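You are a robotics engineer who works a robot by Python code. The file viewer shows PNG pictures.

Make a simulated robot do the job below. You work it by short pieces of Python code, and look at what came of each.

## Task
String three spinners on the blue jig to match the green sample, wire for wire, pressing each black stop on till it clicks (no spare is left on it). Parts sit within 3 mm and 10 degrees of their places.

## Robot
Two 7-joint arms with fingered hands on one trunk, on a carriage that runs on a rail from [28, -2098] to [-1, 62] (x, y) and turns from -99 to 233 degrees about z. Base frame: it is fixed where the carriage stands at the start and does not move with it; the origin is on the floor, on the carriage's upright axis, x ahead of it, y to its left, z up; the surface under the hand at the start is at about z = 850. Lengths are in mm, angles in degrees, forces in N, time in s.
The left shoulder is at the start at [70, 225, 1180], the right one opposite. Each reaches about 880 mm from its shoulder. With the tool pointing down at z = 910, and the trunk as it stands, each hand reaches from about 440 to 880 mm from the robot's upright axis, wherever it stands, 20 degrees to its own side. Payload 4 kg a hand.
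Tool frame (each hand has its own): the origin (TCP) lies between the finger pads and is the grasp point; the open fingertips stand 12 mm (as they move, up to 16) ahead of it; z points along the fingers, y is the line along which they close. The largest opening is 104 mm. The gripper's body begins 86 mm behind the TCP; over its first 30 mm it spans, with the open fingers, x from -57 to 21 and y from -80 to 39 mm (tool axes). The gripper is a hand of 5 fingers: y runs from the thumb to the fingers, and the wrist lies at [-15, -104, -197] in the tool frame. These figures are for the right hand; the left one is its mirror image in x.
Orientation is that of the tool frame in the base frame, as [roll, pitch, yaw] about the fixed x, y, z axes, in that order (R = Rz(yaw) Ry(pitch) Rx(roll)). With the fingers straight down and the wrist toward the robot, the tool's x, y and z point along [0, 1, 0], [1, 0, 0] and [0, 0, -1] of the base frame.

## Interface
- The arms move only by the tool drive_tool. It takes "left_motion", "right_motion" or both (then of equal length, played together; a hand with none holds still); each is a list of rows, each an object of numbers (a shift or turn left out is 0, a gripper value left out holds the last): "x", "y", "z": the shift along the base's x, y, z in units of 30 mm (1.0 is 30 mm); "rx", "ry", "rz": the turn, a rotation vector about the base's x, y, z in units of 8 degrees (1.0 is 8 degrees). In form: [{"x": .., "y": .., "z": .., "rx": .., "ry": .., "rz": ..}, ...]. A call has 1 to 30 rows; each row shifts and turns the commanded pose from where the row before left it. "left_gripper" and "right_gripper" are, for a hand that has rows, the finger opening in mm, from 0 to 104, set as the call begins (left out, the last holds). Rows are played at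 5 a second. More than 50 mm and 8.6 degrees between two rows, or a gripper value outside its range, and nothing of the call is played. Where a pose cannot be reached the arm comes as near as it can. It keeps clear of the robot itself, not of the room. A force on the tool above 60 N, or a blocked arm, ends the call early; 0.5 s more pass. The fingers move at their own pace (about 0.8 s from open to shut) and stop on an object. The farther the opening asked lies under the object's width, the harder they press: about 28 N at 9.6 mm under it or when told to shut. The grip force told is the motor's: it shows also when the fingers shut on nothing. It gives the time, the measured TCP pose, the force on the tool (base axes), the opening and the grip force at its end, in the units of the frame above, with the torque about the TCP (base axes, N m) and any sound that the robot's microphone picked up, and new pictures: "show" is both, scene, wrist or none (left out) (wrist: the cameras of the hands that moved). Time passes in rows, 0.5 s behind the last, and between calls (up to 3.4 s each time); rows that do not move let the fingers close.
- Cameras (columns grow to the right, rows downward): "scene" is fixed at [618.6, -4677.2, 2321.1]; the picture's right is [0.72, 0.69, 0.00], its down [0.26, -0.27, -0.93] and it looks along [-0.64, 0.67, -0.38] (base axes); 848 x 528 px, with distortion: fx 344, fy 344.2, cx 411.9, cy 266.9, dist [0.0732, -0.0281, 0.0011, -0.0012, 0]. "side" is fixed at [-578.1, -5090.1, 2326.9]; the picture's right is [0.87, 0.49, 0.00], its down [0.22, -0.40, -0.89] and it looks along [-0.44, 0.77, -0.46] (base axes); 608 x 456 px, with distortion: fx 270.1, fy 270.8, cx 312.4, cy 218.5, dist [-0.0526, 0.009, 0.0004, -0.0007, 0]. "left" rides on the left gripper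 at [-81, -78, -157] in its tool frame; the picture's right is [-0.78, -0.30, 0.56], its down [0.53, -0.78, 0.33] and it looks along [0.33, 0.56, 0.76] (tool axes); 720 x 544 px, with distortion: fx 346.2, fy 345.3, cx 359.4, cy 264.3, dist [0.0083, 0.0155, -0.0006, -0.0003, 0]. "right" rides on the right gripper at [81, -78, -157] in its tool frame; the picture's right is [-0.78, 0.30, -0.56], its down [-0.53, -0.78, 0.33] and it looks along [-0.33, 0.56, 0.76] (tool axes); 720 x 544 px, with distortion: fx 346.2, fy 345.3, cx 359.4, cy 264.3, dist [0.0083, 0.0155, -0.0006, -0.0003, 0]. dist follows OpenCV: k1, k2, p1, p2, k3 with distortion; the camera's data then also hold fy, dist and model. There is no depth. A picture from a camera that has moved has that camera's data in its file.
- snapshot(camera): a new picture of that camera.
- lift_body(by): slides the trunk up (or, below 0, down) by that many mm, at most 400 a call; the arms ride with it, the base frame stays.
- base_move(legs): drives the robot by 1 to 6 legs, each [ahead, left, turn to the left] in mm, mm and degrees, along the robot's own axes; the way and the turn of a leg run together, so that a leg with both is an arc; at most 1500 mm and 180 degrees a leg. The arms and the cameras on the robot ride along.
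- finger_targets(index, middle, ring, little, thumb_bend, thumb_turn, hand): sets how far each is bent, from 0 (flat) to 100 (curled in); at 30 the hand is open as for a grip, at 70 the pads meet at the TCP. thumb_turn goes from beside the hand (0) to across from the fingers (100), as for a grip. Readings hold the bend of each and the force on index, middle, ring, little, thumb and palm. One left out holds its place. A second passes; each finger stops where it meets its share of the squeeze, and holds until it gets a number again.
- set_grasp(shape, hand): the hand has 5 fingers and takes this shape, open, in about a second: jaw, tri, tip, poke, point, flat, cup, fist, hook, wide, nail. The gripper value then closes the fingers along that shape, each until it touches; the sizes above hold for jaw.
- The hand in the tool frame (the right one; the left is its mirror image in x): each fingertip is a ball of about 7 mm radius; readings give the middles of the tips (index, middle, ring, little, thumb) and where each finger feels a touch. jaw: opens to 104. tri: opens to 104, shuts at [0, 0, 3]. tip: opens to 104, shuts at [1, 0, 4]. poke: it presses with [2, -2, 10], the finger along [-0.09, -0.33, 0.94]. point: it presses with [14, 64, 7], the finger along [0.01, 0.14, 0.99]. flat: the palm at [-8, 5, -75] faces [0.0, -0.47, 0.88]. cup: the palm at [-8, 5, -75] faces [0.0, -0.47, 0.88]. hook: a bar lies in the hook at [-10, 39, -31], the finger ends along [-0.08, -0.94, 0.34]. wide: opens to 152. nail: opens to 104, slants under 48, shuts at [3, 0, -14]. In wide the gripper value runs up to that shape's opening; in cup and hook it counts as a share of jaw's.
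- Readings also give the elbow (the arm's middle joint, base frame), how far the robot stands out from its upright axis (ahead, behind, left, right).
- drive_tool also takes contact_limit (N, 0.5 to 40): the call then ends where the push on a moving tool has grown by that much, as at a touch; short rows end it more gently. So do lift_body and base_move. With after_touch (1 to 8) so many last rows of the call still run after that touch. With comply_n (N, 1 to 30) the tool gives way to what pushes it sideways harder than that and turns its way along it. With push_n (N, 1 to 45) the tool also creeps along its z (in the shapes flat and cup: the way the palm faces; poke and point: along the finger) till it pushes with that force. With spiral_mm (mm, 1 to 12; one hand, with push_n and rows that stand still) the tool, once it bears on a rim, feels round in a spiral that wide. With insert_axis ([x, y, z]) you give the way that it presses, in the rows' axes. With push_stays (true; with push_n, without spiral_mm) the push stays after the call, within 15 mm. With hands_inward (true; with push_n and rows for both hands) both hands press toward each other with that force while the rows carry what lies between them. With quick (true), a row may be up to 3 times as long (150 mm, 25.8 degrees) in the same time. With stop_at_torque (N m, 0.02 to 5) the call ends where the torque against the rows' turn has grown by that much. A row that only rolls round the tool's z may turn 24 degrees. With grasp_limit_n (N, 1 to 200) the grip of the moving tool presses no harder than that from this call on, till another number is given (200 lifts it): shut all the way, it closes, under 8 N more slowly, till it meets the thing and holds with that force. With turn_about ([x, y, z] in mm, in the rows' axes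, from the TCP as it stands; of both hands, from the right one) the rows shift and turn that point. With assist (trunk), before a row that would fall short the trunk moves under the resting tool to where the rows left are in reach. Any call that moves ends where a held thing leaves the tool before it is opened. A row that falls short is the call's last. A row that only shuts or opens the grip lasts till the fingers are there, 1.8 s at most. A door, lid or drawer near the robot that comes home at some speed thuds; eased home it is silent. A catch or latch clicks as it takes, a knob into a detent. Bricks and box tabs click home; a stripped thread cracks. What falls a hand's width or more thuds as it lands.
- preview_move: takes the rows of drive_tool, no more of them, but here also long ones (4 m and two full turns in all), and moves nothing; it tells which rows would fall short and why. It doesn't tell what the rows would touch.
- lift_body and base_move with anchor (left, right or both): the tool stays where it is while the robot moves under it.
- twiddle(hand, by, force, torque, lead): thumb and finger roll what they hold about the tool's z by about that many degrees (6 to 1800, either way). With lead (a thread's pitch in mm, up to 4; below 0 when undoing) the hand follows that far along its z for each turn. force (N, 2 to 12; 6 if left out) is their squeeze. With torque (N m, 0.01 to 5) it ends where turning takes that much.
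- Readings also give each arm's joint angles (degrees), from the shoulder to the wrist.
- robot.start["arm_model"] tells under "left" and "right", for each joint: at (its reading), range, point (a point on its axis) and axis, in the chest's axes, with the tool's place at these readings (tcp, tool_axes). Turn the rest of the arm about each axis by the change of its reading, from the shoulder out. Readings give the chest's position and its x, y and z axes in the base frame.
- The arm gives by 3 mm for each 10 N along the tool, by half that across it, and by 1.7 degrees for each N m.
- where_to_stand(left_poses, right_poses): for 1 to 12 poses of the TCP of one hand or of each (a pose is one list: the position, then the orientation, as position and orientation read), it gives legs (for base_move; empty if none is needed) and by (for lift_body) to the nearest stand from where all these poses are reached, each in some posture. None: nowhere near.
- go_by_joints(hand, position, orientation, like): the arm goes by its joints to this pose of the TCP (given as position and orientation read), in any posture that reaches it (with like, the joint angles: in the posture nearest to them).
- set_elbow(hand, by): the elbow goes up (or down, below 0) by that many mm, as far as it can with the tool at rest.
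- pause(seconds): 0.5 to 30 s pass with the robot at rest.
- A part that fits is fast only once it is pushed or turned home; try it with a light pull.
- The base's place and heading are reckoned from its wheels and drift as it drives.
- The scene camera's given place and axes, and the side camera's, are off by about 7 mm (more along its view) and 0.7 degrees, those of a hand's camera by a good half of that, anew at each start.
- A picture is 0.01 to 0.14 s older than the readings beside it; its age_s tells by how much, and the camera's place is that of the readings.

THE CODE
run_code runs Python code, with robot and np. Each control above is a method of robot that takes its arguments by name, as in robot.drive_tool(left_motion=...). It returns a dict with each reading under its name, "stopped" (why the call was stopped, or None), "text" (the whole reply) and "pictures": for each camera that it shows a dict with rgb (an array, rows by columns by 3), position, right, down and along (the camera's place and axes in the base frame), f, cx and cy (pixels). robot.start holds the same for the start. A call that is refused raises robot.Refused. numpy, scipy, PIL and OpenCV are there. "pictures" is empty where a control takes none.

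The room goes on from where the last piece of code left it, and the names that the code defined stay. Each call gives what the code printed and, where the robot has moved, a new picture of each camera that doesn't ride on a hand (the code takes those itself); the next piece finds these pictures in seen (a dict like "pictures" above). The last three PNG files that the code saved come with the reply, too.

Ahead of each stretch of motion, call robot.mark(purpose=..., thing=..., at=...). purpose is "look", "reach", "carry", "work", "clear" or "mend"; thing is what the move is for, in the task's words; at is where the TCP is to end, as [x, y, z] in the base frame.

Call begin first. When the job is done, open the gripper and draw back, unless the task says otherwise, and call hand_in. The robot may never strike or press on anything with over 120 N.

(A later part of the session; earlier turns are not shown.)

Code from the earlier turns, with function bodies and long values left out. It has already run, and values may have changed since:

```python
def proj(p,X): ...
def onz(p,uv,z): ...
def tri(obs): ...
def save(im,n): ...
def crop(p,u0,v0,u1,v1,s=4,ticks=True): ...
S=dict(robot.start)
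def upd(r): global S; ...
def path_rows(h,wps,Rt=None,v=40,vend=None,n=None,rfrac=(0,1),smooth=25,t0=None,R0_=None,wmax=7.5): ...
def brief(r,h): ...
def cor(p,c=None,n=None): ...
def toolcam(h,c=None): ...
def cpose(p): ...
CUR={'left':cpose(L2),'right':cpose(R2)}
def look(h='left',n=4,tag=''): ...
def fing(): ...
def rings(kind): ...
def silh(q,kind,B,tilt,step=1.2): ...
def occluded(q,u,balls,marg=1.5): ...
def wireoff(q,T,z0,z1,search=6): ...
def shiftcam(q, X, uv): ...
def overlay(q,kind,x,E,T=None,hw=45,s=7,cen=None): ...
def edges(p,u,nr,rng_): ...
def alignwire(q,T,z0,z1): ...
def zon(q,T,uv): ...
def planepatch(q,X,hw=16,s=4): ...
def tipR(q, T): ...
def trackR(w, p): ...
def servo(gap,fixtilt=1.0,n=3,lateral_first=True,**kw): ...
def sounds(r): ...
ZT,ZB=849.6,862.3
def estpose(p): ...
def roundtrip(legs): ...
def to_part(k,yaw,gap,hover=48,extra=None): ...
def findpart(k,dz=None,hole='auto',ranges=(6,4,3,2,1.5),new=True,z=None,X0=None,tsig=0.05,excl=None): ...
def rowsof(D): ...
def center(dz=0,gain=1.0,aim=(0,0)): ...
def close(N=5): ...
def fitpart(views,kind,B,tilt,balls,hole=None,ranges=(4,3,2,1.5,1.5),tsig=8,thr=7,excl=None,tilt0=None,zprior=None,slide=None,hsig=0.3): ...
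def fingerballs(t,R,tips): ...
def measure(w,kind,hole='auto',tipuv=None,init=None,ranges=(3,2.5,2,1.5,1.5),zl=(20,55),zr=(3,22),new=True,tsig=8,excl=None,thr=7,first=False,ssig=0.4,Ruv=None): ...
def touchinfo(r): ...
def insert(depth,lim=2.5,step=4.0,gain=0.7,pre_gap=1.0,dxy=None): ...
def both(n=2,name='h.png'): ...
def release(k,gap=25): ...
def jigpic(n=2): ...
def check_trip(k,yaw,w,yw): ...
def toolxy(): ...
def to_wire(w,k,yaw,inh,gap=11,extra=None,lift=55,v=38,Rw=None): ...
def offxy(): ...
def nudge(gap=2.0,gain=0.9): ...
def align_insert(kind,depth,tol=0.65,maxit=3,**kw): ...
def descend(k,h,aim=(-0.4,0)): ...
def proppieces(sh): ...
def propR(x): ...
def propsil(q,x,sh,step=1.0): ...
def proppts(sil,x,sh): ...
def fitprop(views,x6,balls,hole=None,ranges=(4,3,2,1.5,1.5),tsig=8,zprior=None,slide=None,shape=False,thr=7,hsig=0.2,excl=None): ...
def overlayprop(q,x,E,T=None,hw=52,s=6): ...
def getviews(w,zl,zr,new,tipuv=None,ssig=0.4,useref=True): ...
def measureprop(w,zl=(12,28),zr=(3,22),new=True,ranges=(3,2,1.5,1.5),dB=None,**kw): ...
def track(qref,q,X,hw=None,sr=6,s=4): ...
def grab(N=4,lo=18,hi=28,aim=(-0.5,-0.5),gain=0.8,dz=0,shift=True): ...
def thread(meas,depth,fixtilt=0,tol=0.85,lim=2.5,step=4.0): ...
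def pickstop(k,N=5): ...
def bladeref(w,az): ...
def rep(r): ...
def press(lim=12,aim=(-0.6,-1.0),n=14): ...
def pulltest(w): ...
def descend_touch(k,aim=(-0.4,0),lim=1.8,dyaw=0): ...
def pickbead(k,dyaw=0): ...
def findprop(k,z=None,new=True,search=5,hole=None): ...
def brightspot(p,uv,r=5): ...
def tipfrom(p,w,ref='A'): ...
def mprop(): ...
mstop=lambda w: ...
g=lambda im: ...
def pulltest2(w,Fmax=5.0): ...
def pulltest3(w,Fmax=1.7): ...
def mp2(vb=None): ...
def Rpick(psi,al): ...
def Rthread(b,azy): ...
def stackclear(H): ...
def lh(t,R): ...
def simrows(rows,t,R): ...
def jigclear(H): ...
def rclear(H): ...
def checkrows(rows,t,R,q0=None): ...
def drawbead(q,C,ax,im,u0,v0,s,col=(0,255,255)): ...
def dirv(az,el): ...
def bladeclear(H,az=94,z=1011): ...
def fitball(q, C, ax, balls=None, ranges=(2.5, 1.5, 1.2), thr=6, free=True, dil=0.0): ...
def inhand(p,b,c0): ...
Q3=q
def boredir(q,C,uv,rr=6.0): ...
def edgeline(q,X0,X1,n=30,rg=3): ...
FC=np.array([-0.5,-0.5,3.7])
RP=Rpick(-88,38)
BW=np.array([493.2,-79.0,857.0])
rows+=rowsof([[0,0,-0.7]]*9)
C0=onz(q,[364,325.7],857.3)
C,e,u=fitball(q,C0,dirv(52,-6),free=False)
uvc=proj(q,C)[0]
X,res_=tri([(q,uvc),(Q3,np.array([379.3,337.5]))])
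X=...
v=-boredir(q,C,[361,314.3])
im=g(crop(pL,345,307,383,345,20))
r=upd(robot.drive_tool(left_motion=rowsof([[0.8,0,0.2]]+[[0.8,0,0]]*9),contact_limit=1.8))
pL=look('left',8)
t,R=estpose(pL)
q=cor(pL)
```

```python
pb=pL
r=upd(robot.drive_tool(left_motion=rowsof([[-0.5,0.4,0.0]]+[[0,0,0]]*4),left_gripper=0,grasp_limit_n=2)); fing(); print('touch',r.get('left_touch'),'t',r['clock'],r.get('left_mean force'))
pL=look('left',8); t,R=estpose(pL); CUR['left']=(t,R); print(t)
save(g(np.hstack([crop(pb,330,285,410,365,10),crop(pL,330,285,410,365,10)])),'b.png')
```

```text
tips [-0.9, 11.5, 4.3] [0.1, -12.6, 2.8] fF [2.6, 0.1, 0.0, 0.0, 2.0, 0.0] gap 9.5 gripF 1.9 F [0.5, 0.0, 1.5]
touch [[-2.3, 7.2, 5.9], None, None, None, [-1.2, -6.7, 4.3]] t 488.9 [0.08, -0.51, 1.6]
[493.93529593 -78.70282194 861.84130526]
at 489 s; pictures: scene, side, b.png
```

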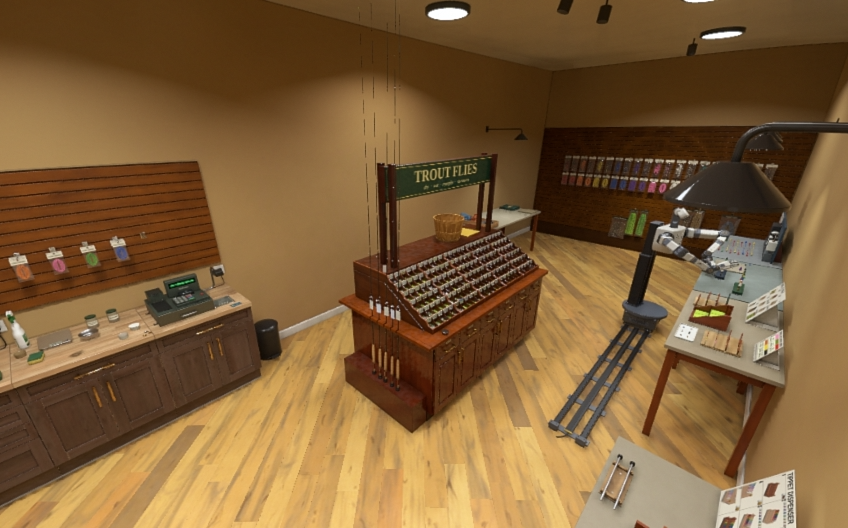

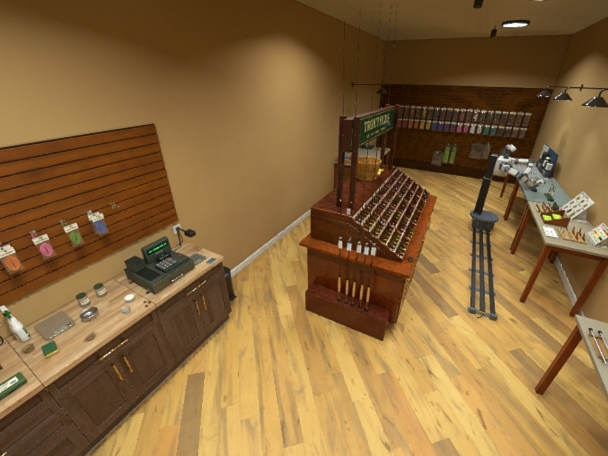

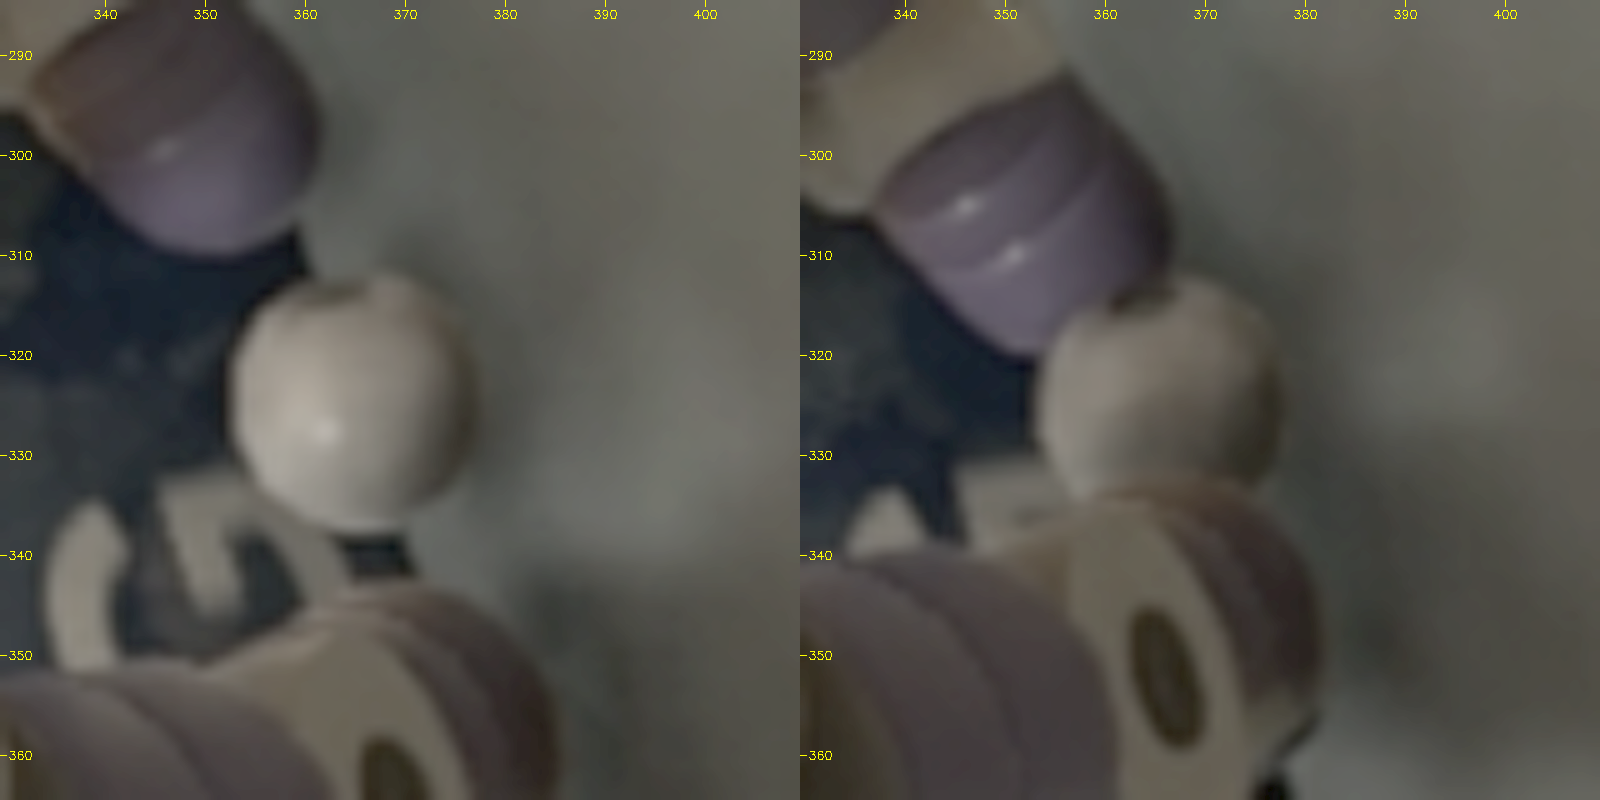

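```python
pb=pL
robot.mark(purpose='mend',thing='white bead',at=[454.,-76.,863.])
D=[[-1,0,0.5],[-2.5,0.2,0.5],[-4.5,0.4,0.3],[-6,0.5,0],[-6,0.5,0],[-6,0.5,0],[-6,0.5,0],[-4.5,0.3,0],[-2.5,0.1,0],[-1,0,0]]
r=upd(robot.drive_tool(left_motion=rowsof(D))); brief(r,'left'); fing(); print('touch',r.get('left_touch'),'t',r['clock'])
pL=look('left',8); t,R=estpose(pL); CUR['left']=(t,R); print(t)
save(g(np.hstack([crop(pb,330,285,410,365,10),crop(pL,330,285,410,365,10)])),'b.png'); save(g(pL['rgb']),'a.png')
```

```text
left t 491.1 stop None pos [454.2, -76.1, 863.1] ori [-180.0, -37.8, 2.2] F [1.0, -0.5, 1.1] gap 9.4 gripF 1.9
tips [-1.9, 9.7, 3.6] [0.1, -12.6, 2.8] fF [1.6, 0.0, 0.1, 0.0, 1.6, 0.0] gap 9.4 gripF 1.9 F [1.0, -0.5, 1.1]
touch [[-2.2, 4.5, 6.1], None, None, None, [-1.1, -6.4, 4.8]] t 491.1
[453.4353495  -75.98252642 863.619948  ]
at 491 s; pictures: scene, side, b.png, a.png
```

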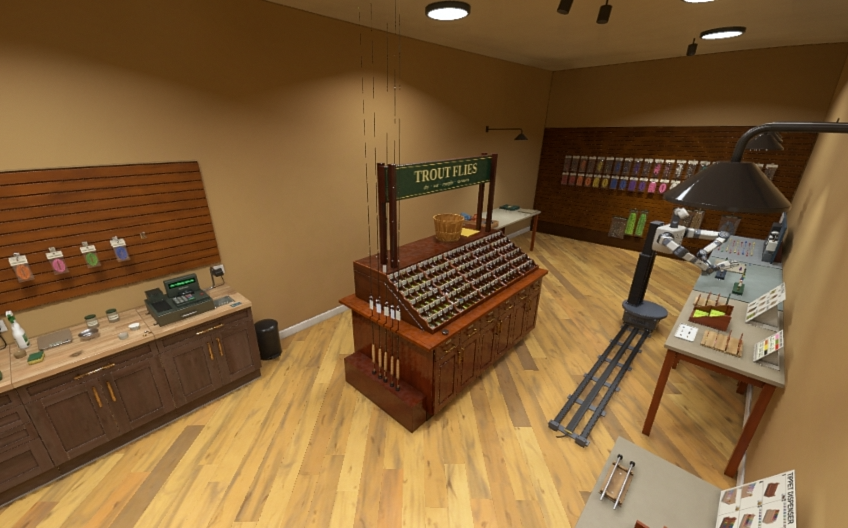

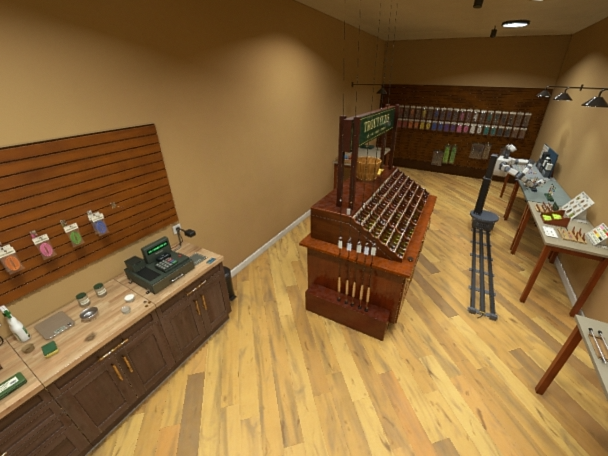

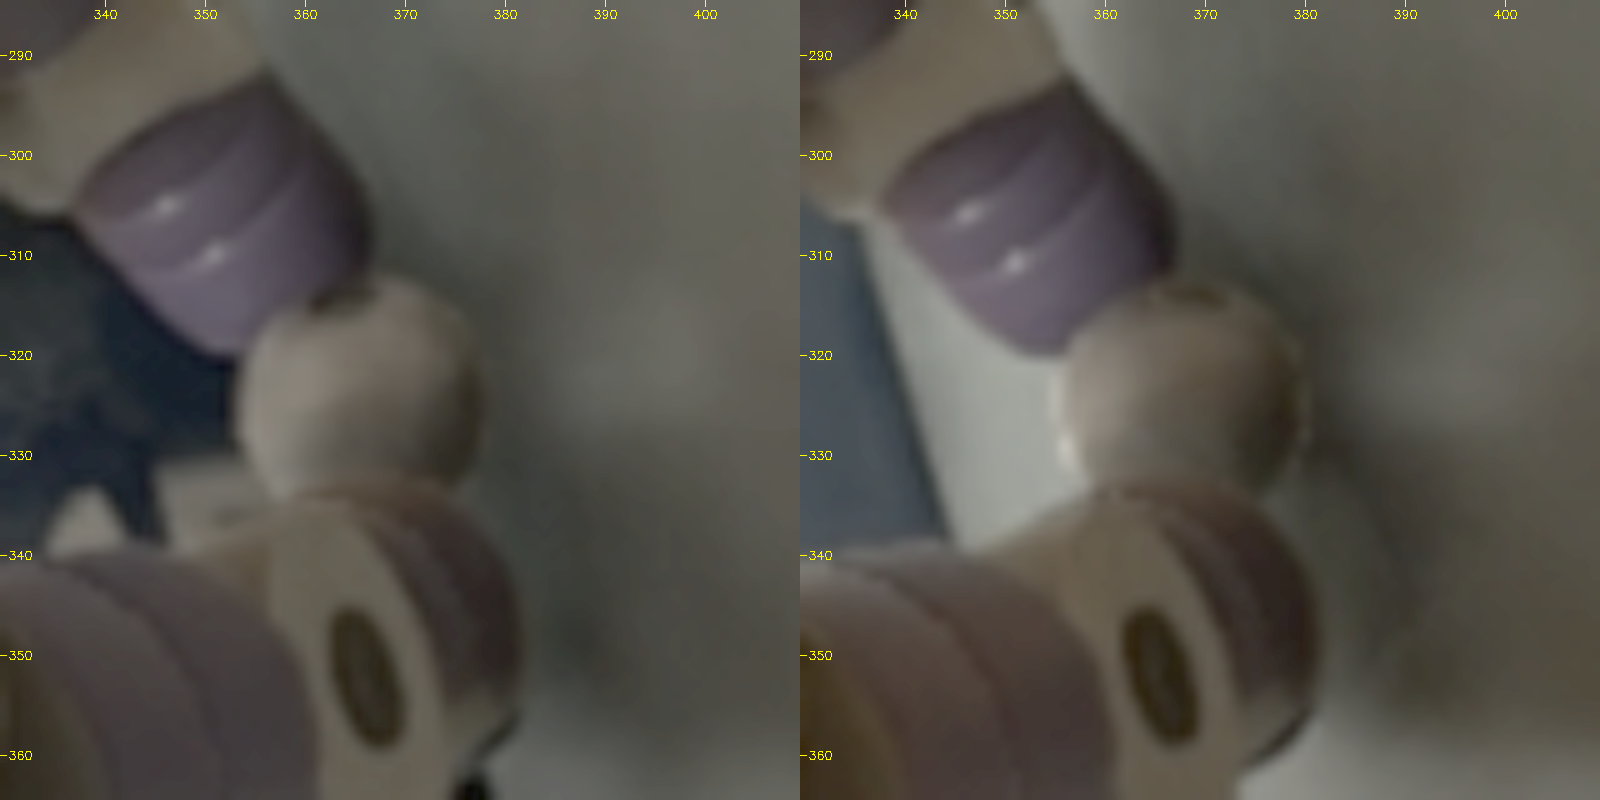

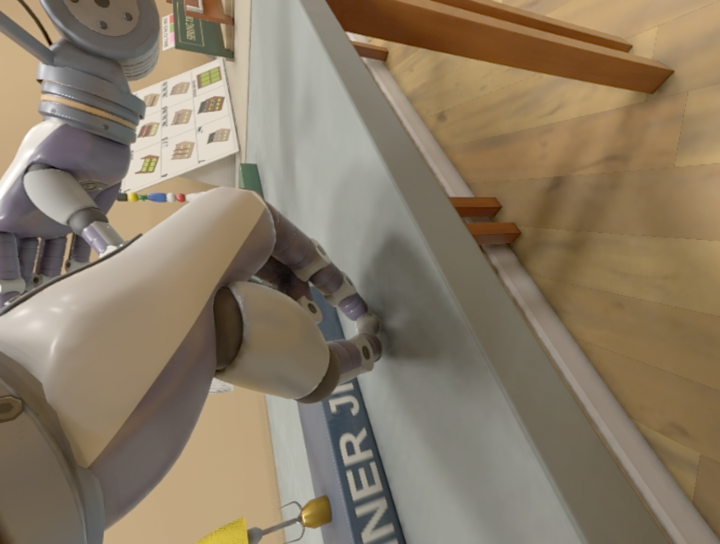

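```python
BW=t+R.apply([-3.5,-0.7,5.0]); BW[2]=856.3; print(BW)
RP=Rpick(-38,14); hov=BW+[0,0,14]-RP.apply([-0.5,-0.5,4.2]); print(hov)
robot.mark(purpose='mend',thing='white bead',at=[float(v) for v in (hov-[0,0,13]).round()])
rows=[dict(z=-0.4/30),dict(x=0),dict(x=0)]+path_rows('left',[t+[-0.5,0,8],hov],RP,n=10,smooth=4,t0=t+[0,0,-0.4],R0_=R,rfrac=(0.08,1))
for tt,RR in simrows(rows,t,R):
    tips=RR.apply([[-0.5,19,4],[-0.2,-19.5,3]])+tt; H=lh(tt,RR); print(tt.round(1),'bead gap',(np.linalg.norm(tips-BW,axis=1)-14.5).round(1),'tipz',(tips[:,2]-ZT).round(1),'stack',stackclear(H),round(jigclear(H)))
pv=robot.preview_move(left_motion=rows)['text']; print(pv[:100])
if 'every row is in reach' in pv:
    r=upd(robot.drive_tool(left_motion=rows,left_gripper=23)); brief(r,'left'); fing(); print(S['left_joint angles'])
    pL=look('left',10); t,R=estpose(pL); CUR['left']=(t,R); print(t)
    save(g(crop(pL,325,280,425,380,9)),'b.png')
```

```text
[453.70735902 -75.27159759 856.3       ]
[453.77449489 -75.99780222 874.496203  ]
[453.4 -76.  863.2] bead gap [5.6 4.9] tipz [10.2 11.1] stack [130.  84.  63.] 41
[453.4 -76.  863.2] bead gap [5.6 4.9] tipz [10.2 11.1] stack [130.  84.  63.] 41
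[453.4 -76.  863.2] bead gap [5.6 4.9] tipz [10.2 11.1] stack [130.  84.  63.] 41
[453.4 -76.  863.8] bead gap [5.7 5. ] tipz [10.7 11.7] stack [130.  84.  63.] 41
[453.3 -76.  864.9] bead gap [6.  5.2] tipz [12.  12.5] stack [132.  85.  60.] 40
[453.3 -76.  866.3] bead gap [6.4 5.5] tipz [13.6 13.5] stack [134.  82.  55.] 38
[453.2 -76.  867.7] bead gap [6.9 6. ] tipz [15.1 14.6] stack [136.  79.  51.] 37
[453.1 -76.  869. ] bead gap [7.4 6.5] tipz [16.5 15.8] stack [137.  76.  46.] 35
[453.2 -76.  870.4] bead gap [7.9 7.2] tipz [17.8 17.1] stack [135.  72.  37.] 31
[453.2 -76.  871.8] bead gap [8.4 8.1] tipz [19.  18.6] stack [132.  67.  29.] 28
[453.4 -76.  873.2] bead gap [9. 9.] tipz [20.  20.2] stack [129.  62.  21.] 25
[453.6 -76.  874.1] bead gap [9.4 9.5] tipz [20.6 21.4] stack [126.  59.  17.] 23
[453.8 -76.  874.5] bead gap [9.6 9.9] tipz [20.9 21.9] stack [125.  57.  15.] 22
every row is in reach
left fingertips at the last pose, as now bent (base frame): [[462.0, -81.0, 87
left t 494.7 stop None pos [453.6, -75.7, 874.3] ori [-180.0, -14.3, 51.6] F [0.3, 0.1, 0.5] gap 22.2 gripF 0.0
tips [0.0, 17.6, 4.1] [0.5, -19.0, 3.7] fF [0.0, 0.0, 0.1, 0.0, 0.0, 0.0] gap 22.2 gripF 0.0 F [0.3, 0.1, 0.5]
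[84.4, 24.2, -105.8, 121.9, 36.0, -81.4, 76.4]
[453.82824275 -75.67783976 874.3758826 ]
at 495 s; pictures: scene, side, b.png
```

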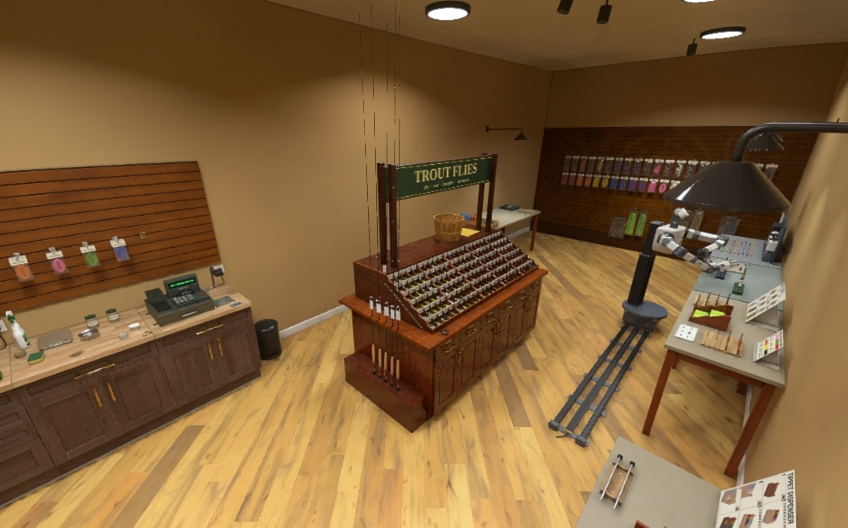

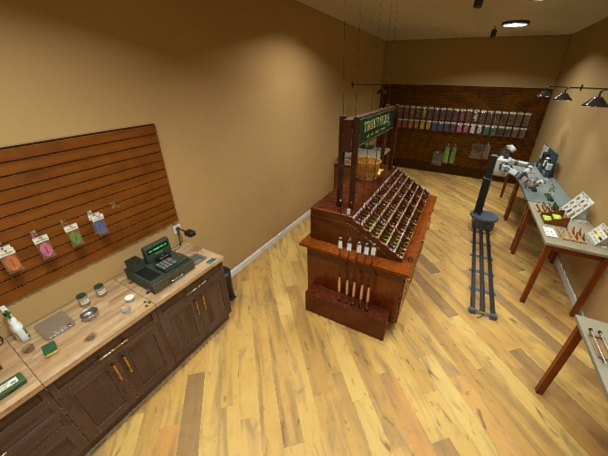

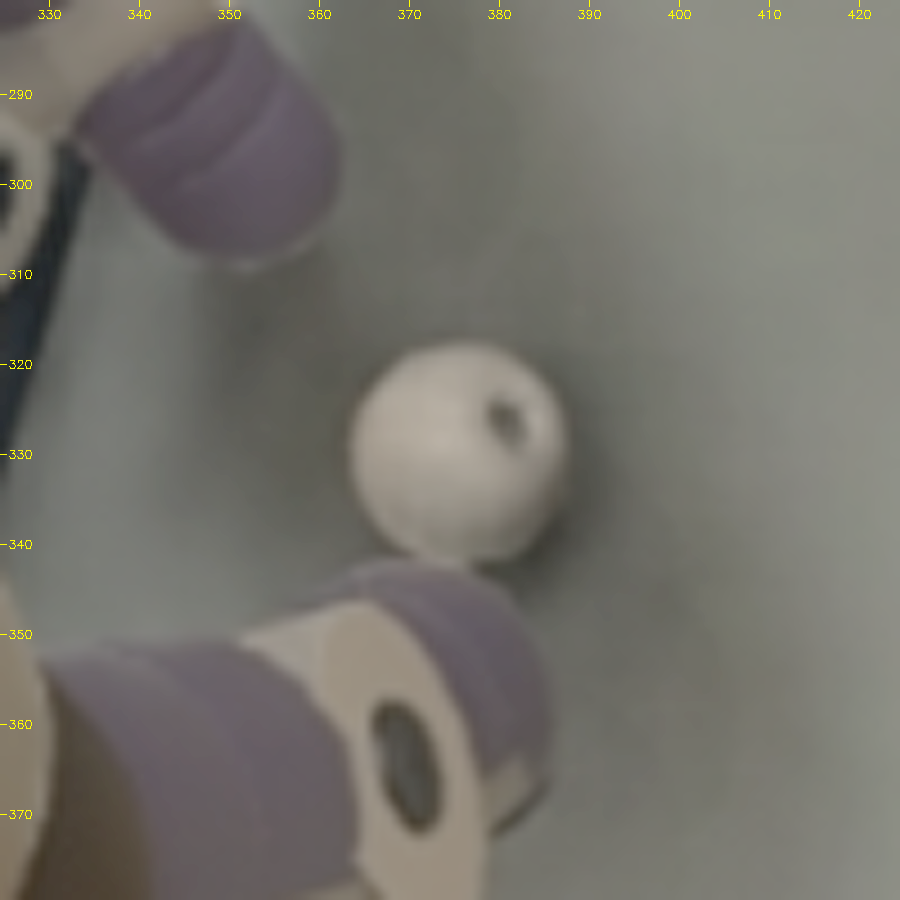

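```python
q=cor(pL); q['position']=t+R.apply(toolcam('left')['position']); Q5=q
C0=onz(q,[375.5,329.8],856.8); C,e,u=fitball(q,C0,dirv(40,-14),free=False); uvc=proj(q,C)[0]; print(C0,uvc)
Cf,e,u=fitball(q,C0,dirv(40,-14),free=True); print('free',Cf, np.linalg.norm(Cf-q['position']), np.linalg.norm(C-q['position']))
for z in (857.4,856.8,856.3): X=onz(q,uvc,z); print(z,X.round(1),R.inv().apply(X-t).round(1))
for yr in ((-128,-112),(-60,-40)):
    P,st,e=edgeline(q,[506.5,yr[0],849.6],[506.5,yr[1],849.6]); print('foot',np.median(P,0).round(1),P[:,0].std().round(1))
for hv in ([381.2,326.2],[380.7,326.2],[381.7,326.0]):
    v=-boredir(q,C,hv); print(v.round(2),np.degrees(np.arctan2(v[1],v[0])).round(),np.degrees(np.arcsin(v[2])).round())
v=-boredir(q,C,[381.2,326.2])
im=g(crop(pL,357,311,395,349,20)); save(np.hstack([im,drawbead(q,C,v,im.copy(),357,311,20)]),'b.png')
```

```text
[455.54351421 -72.62411535 856.8       ] [375.47130253 330.01318275]
free [452.31426297 -73.50861046 860.13889411] 198.21519792169315 202.92919275545
857.4 [455.  -72.7 857.4] [-1.2 -1.  17.2]
856.8 [455.5 -72.5 856.8] [-0.9 -0.6 17.9]
856.3 [456.  -72.4 856.3] [-0.6 -0.4 18.5]
foot [ 508.3 -120.   849.6] 0.1
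foot [507.6 -49.8 849.6] 1.0
[ 0.73  0.66 -0.19] 42.0 -11.0
[ 0.72  0.65 -0.25] 42.0 -14.0
[ 0.72  0.68 -0.13] 43.0 -7.0
at 495 s; pictures: b.png
```

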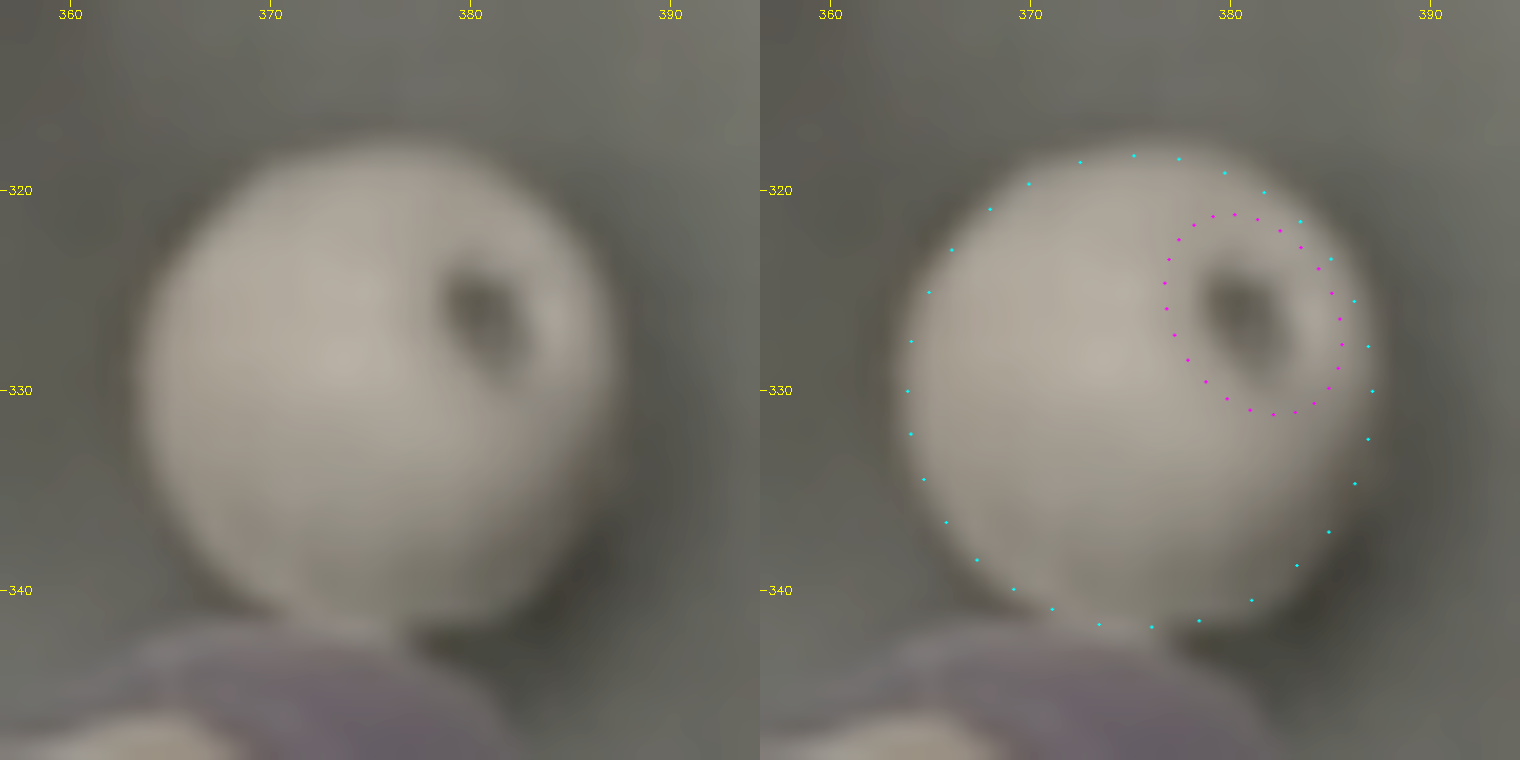

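```python
bore=dirv(42,-11); BW=onz(q,uvc,856.5); RP=Rpick(-48,14); AIM=np.array([-0.7,-0.4,5.4])
end=BW-RP.apply(AIM); print(end); end2=end+[0,0,2.3]
rows=path_rows('left',[end2],RP,n=4,t0=t,R0_=R,rfrac=(0,0.8))+rowsof([[0,0,-0.7]]*9)
r=upd(robot.drive_tool(left_motion=rows,contact_limit=3)); brief(r,'left'); print(touchinfo(r),r.get('left_touch')); fing()
pL=look('left',10); t,R=estpose(pL); CUR['left']=(t,R); q=cor(pL); q['position']=t+R.apply(toolcam('left')['position']); print(t)
C,e,u=fitball(q,onz(q,proj(q,t+R.apply(AIM))[0],t[2]-5.4),bore,free=False,ranges=(4,2.5,1.5,1.2),dil=0.3); uvc=proj(q,C)[0]; X=onz(q,uvc,t[2]-5.4); print(uvc,'tool',R.inv().apply(X-t).round(2),X.round(1))
im=g(crop(pL,330,290,400,360,12)); save(drawbead(q,C,bore,im,330,290,12),'b.png')
```

```text
[455.5941901  -73.13153781 861.90894225]
left t 497.2 stop stopped in row 10 (left hand): the force on the tool changed by as much as was asked; the commanded pose now lies on the row's line, as far along as the tool got pos [456.4, -73.4, 862.8] ori [-179.9, -14.1, 42.1] F [0.5, 0.0, -0.7] gap 23.9 gripF 0.1
([], "stopped in row 10 (left hand): the force on the tool changed by as much as was asked; the commanded pose now lies on the row's line, as far along as the tool got") None
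tips [0.0, 17.6, 4.1] [0.4, -20.0, 3.8] fF [0.0, 0.0, 0.0, 0.0, 0.2, 0.1] gap 23.9 gripF 0.1 F [0.5, 0.0, -0.7]
[455.8615948  -73.22148937 862.84305429]
[364.57403226 327.20654574] tool [-1.2  -1.74  5.27] [454.8 -71.8 857.4]
at 497 s; pictures: scene, side, b.png
```

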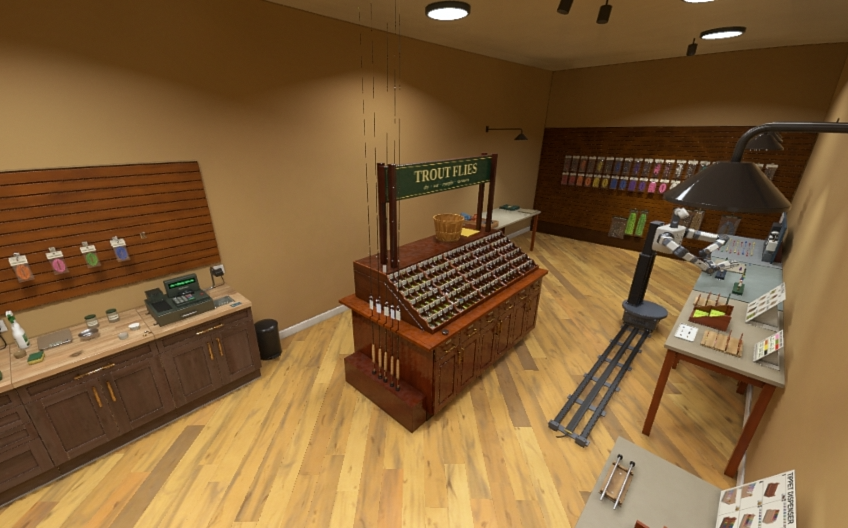

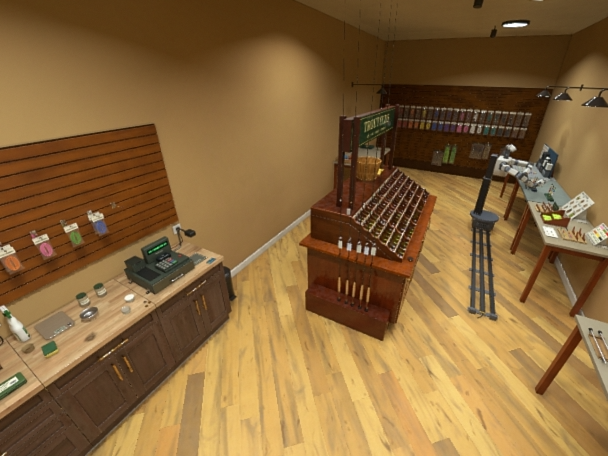

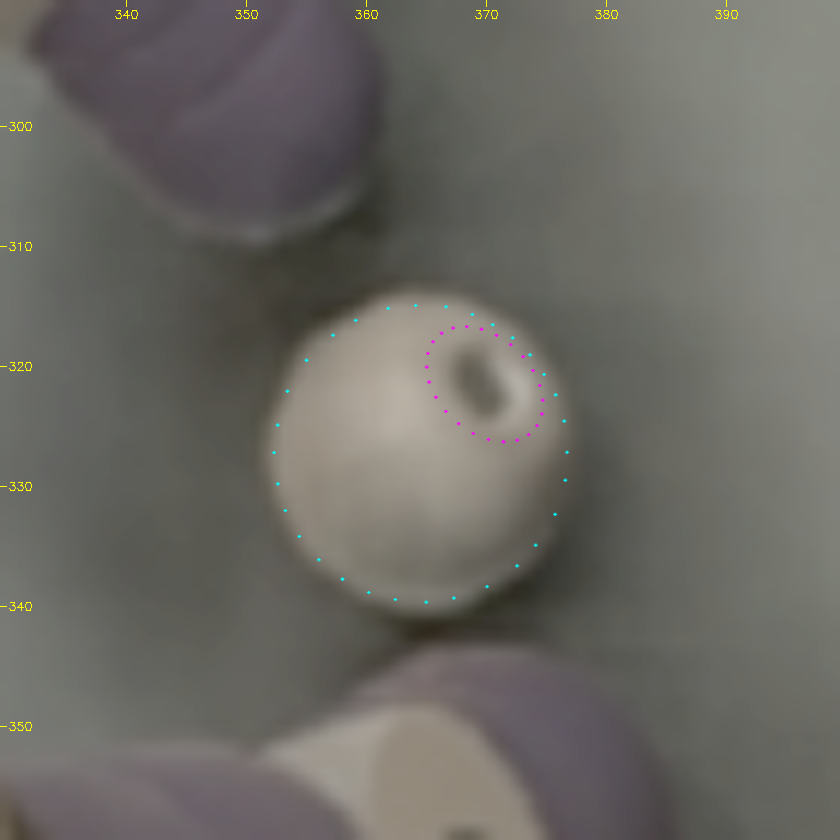

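```python
pb=pL; d=R.apply([-0.2,-0.8,0]); d[2]=-1.3
r=upd(robot.drive_tool(left_motion=rowsof([d]+[[0,0,0]]*5),left_gripper=0,grasp_limit_n=3)); fing(); print('touch',r.get('left_touch'),'t',r['clock'],r.get('left_mean force'))
pL=look('left',8); t,R=estpose(pL); CUR['left']=(t,R); print(t)
BT=R.inv().apply(bore); c=inhand(pL,BT,[-0.7,-0.6,5.0])
save(g(np.hstack([crop(pb,335,295,395,355,13),crop(pL,335,295,395,355,13)])),'b.png')
```

```text
tips [-1.0, 10.3, 5.4] [0.1, -11.9, 3.6] fF [6.3, 0.0, 0.1, 0.1, 4.0, 0.1] gap 5.8 gripF 2.8 F [1.2, -0.7, 3.9]
touch [[-2.4, 8.3, 8.1], None, None, None, [-0.3, -6.7, 5.7]] t 498.6 [0.84, -0.93, 3.4]
[455.58233697 -72.81828286 863.89801837]
tool [-1.33 -0.92  5.49] 38 86 [[364.52 325.86]]
at 499 s; pictures: scene, side, b.png
```

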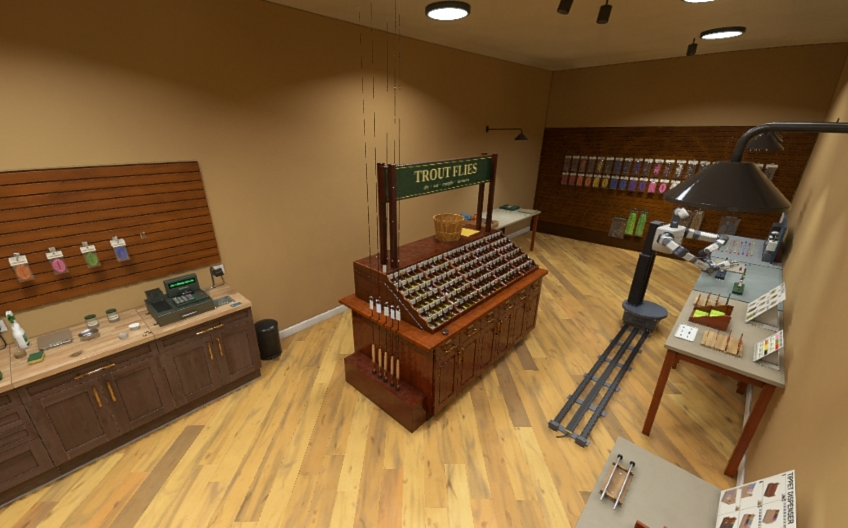

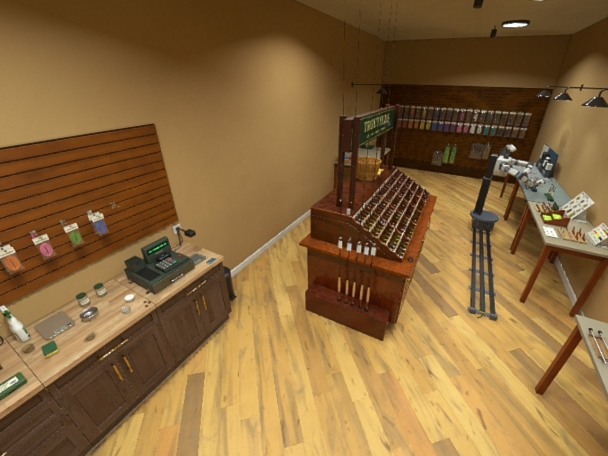

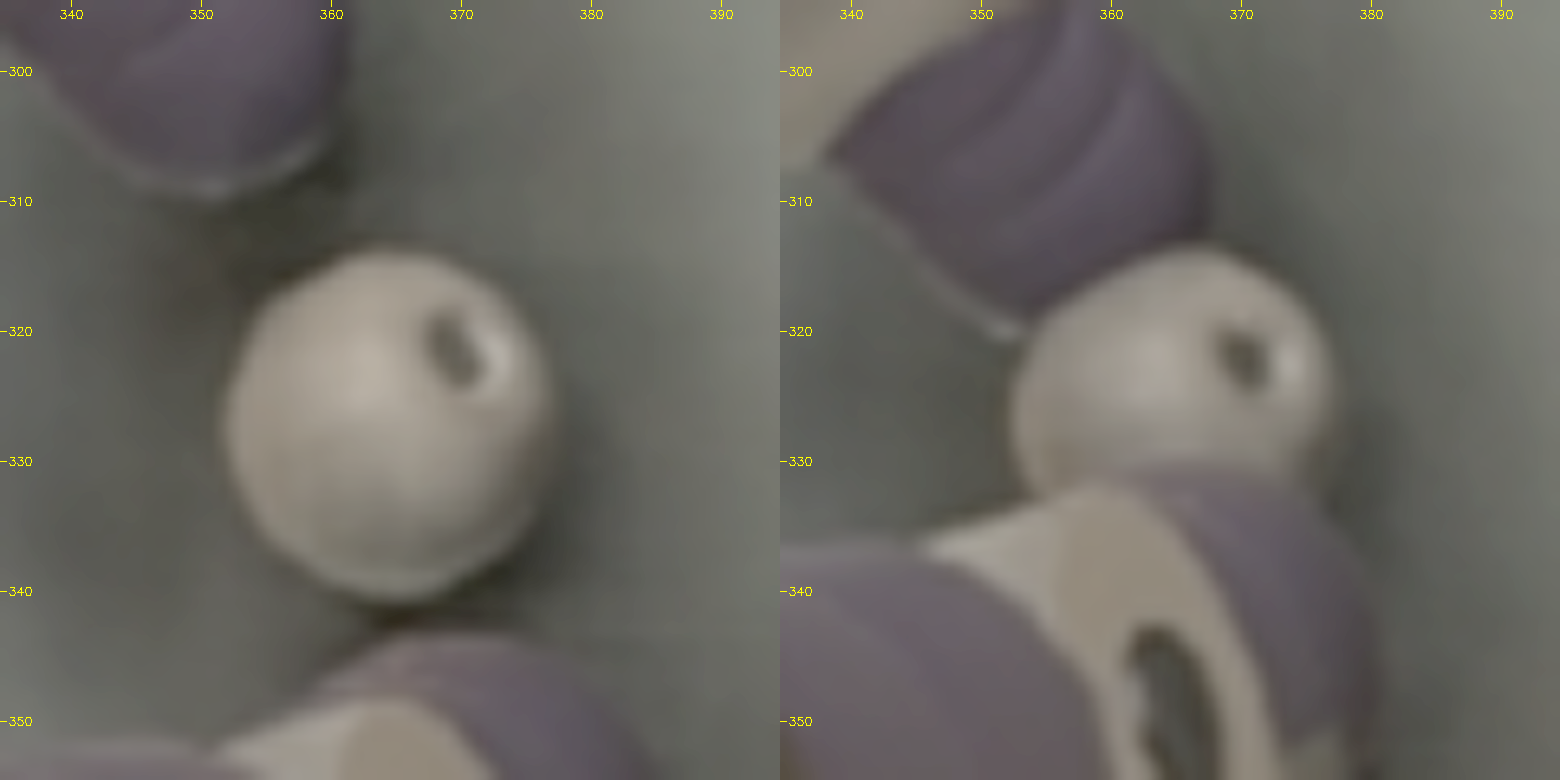

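```python
pb=pL
r=upd(robot.drive_tool(left_motion=rowsof([[0,0,2],[0,0,2.5]]))); fing(); print('touch',r.get('left_touch'),'t',r['clock'])
p1=look('left',8); c1=inhand(p1,BT,[-1.2,-0.8,5.4])
r=upd(robot.pause(seconds=1.5)); fing(); print('touch',r.get('left_touch'),'t',r['clock'],r.get('left_mean force'))
p2=look('left',8); c2=inhand(p2,BT,[-1.2,-0.8,5.4])
save(g(np.hstack([crop(pp,340,302,390,352,10) for pp in (pb,p1,p2)])),'b.png')
```

```text
tips [-1.2, 9.2, 3.8] [0.2, -10.4, 3.3] fF [2.5, 0.0, 0.1, 0.1, 2.4, 0.0] gap 5.2 gripF 3.0 F [0.0, -0.7, 0.8]
touch [[-0.5, 4.4, 6.5], None, None, None, [-0.8, -4.8, 5.2]] t 499.4
tool [-2.15 -1.91  6.43] 33 86 [[367.19 327.04]]
tips [-1.2, 9.2, 3.8] [0.2, -10.4, 3.3] fF [2.7, 0.0, 0.1, 0.0, 2.5, 0.1] gap 5.2 gripF 3.5 F [-0.5, -0.1, 0.9]
touch [[-1.0, 3.8, 7.1], None, None, None, [-0.9, -4.2, 5.8]] t 500.9 [-0.08, 0.11, 0.51]
tool [-2.27 -2.02  6.54] 31 86 [[367.53 327.16]]
at 501 s; pictures: scene, side, b.png
```

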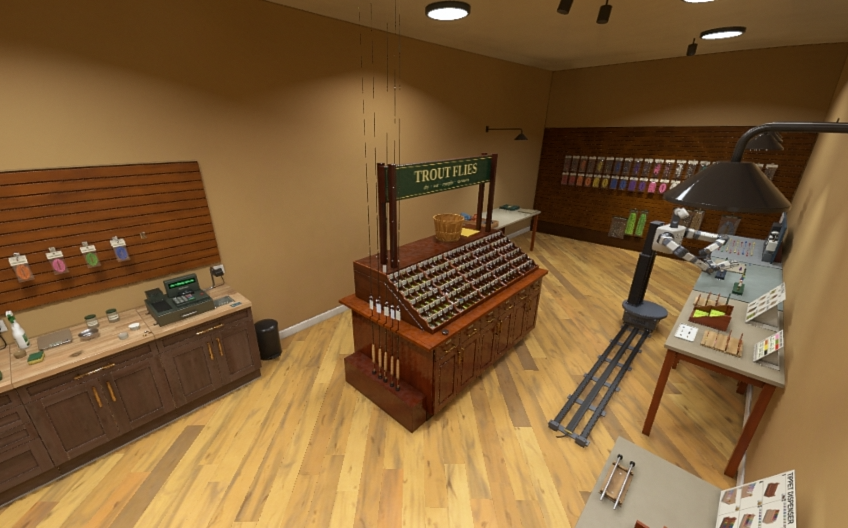

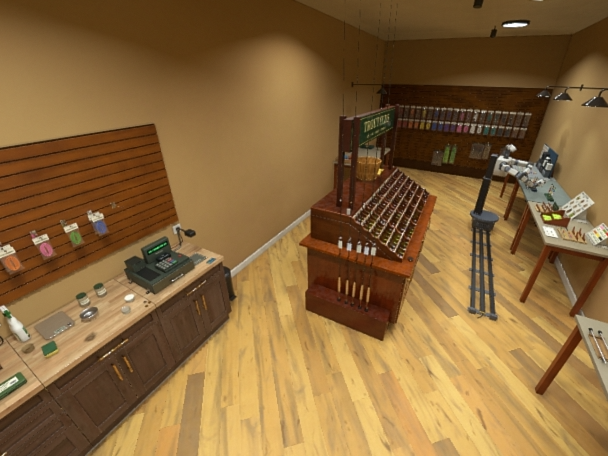

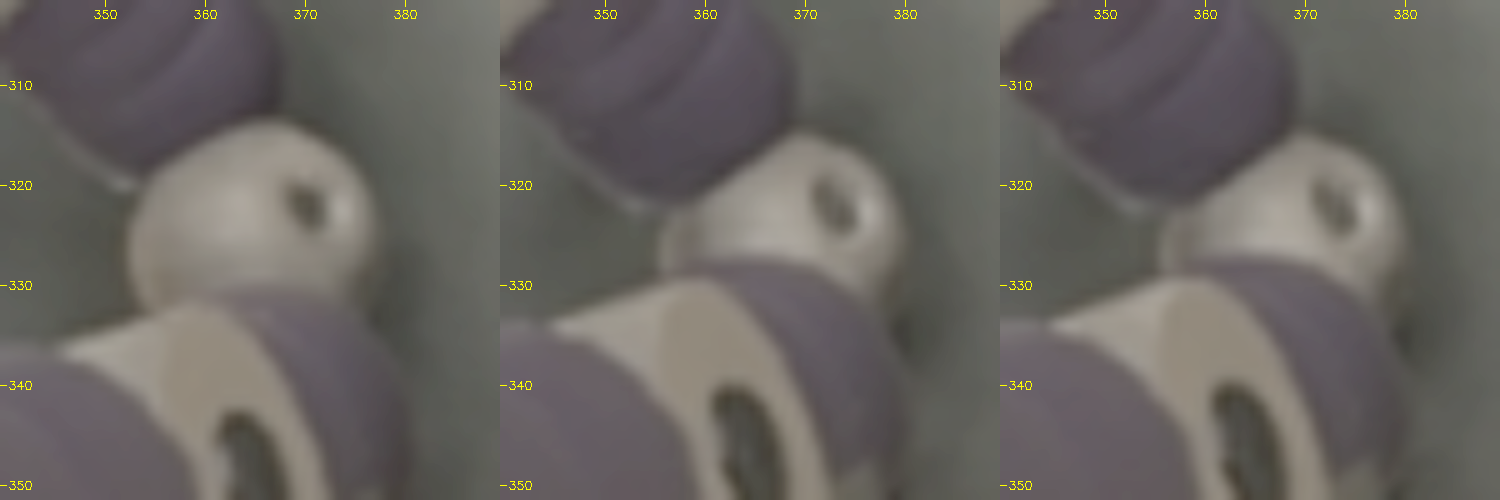

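```python
t,R=estpose(p2); CUR['left']=(t,R); h=dirv(42,0); print(t)
robot.mark(purpose='mend',thing='white bead',at=[float(v) for v in (t+14.5*h-[0,0,2]).round()])
D=[[0,0,0],[0,0,0]]+[list(h*s) for s in (2.5,4.5,4.5,3.0)]
print(stackclear(lh(t+14.5*h,R)))
r=upd(robot.drive_tool(left_motion=rowsof(D),left_gripper=22,contact_limit=3)); brief(r,'left'); fing()
pA=look('left',8); t,R=estpose(pA); CUR['left']=(t,R); print(t)
save(g(crop(pA,330,270,420,360,10)),'b.png')
```

```text
[455.50047826 -72.90138233 866.14768967]
[106.  38.   7.]
left t 503.3 stop None pos [464.8, -63.8, 865.1] ori [180.0, -14.1, 42.1] F [0.3, 0.0, 0.1] gap 21.9 gripF 0.0
tips [-0.2, 18.2, 4.6] [0.2, -18.8, 3.0] fF [0.0, 0.1, 0.0, 0.0, 0.1, 0.1] gap 21.9 gripF 0.0 F [0.3, 0.0, 0.1]
[465.17842692 -63.67102156 865.6153714 ]
at 503 s; pictures: scene, side, b.png
```

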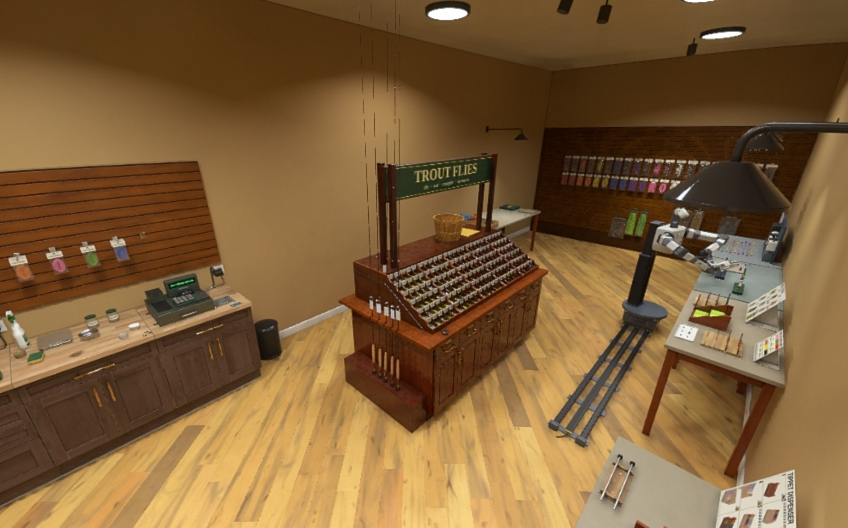

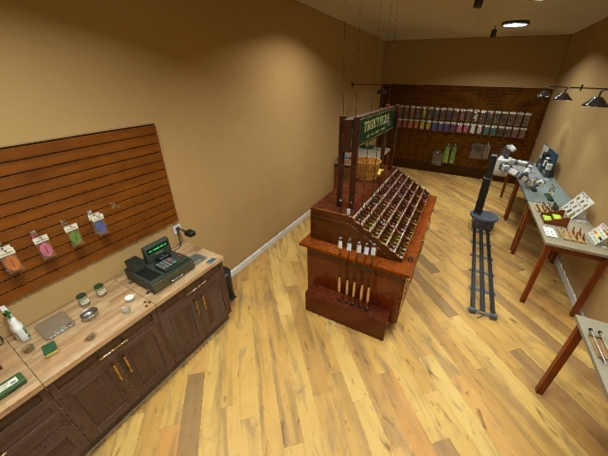

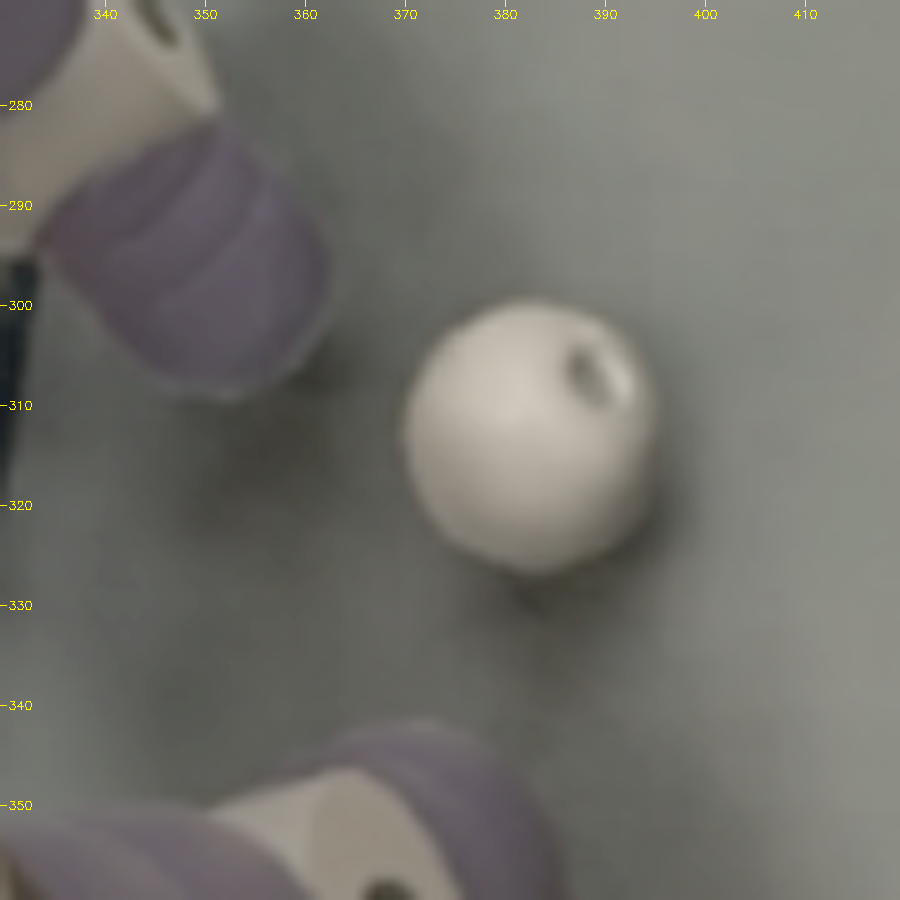

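```python
def beadnow(p,uv,hv=None,z=857.4,b=None,show=True):
    t,R=estpose(p); q=cor(p); q['position']=t+R.apply(toolcam('left')['position']); b=bore if b is None else b
    C,e,u=fitball(q,onz(q,uv,z),b,balls=fingerballs(t,R,S['left_fingertips']),free=False,ranges=(3,2,1.5,1.2),dil=0.3); uvc=proj(q,C)[0]; X=onz(q,uvc,z)
    print('uv',uvc.round(1),'at',X.round(1),'rel',(X-t).round(1),'tool',R.inv().apply(X-t).round(2),len(e))
    v=None
    if hv is not None:
        v=-boredir(q,X,hv); print('bore az/el',np.degrees(np.arctan2(v[1],v[0])).round(),np.degrees(np.arcsin(v[2])).round())
    return X,v,q
X,v,q=beadnow(pA,[382.5,313],[389.3,307.2])
hh=v.copy(); hh[2]=0; hh/=np.linalg.norm(hh); print(hh, 'dist along',(t+R.apply([-0.5,-0.5,4.3])-X)@hh,'across',np.cross(hh,t+R.apply([-0.5,-0.5,4.3])-X)[2])
```

```text
uv [382.8 313.3] at [455.3 -71.9 857.4] rel [-9.9 -8.2 -8.2] tool [-14.44  -0.55   4.85] 83
bore az/el 41.0 -7.0
[0.74937621 0.66214447 0.        ] dist along 13.390116996018607 across 0.09548143378965879
at 503 s; pictures: none, as the robot has not moved
```

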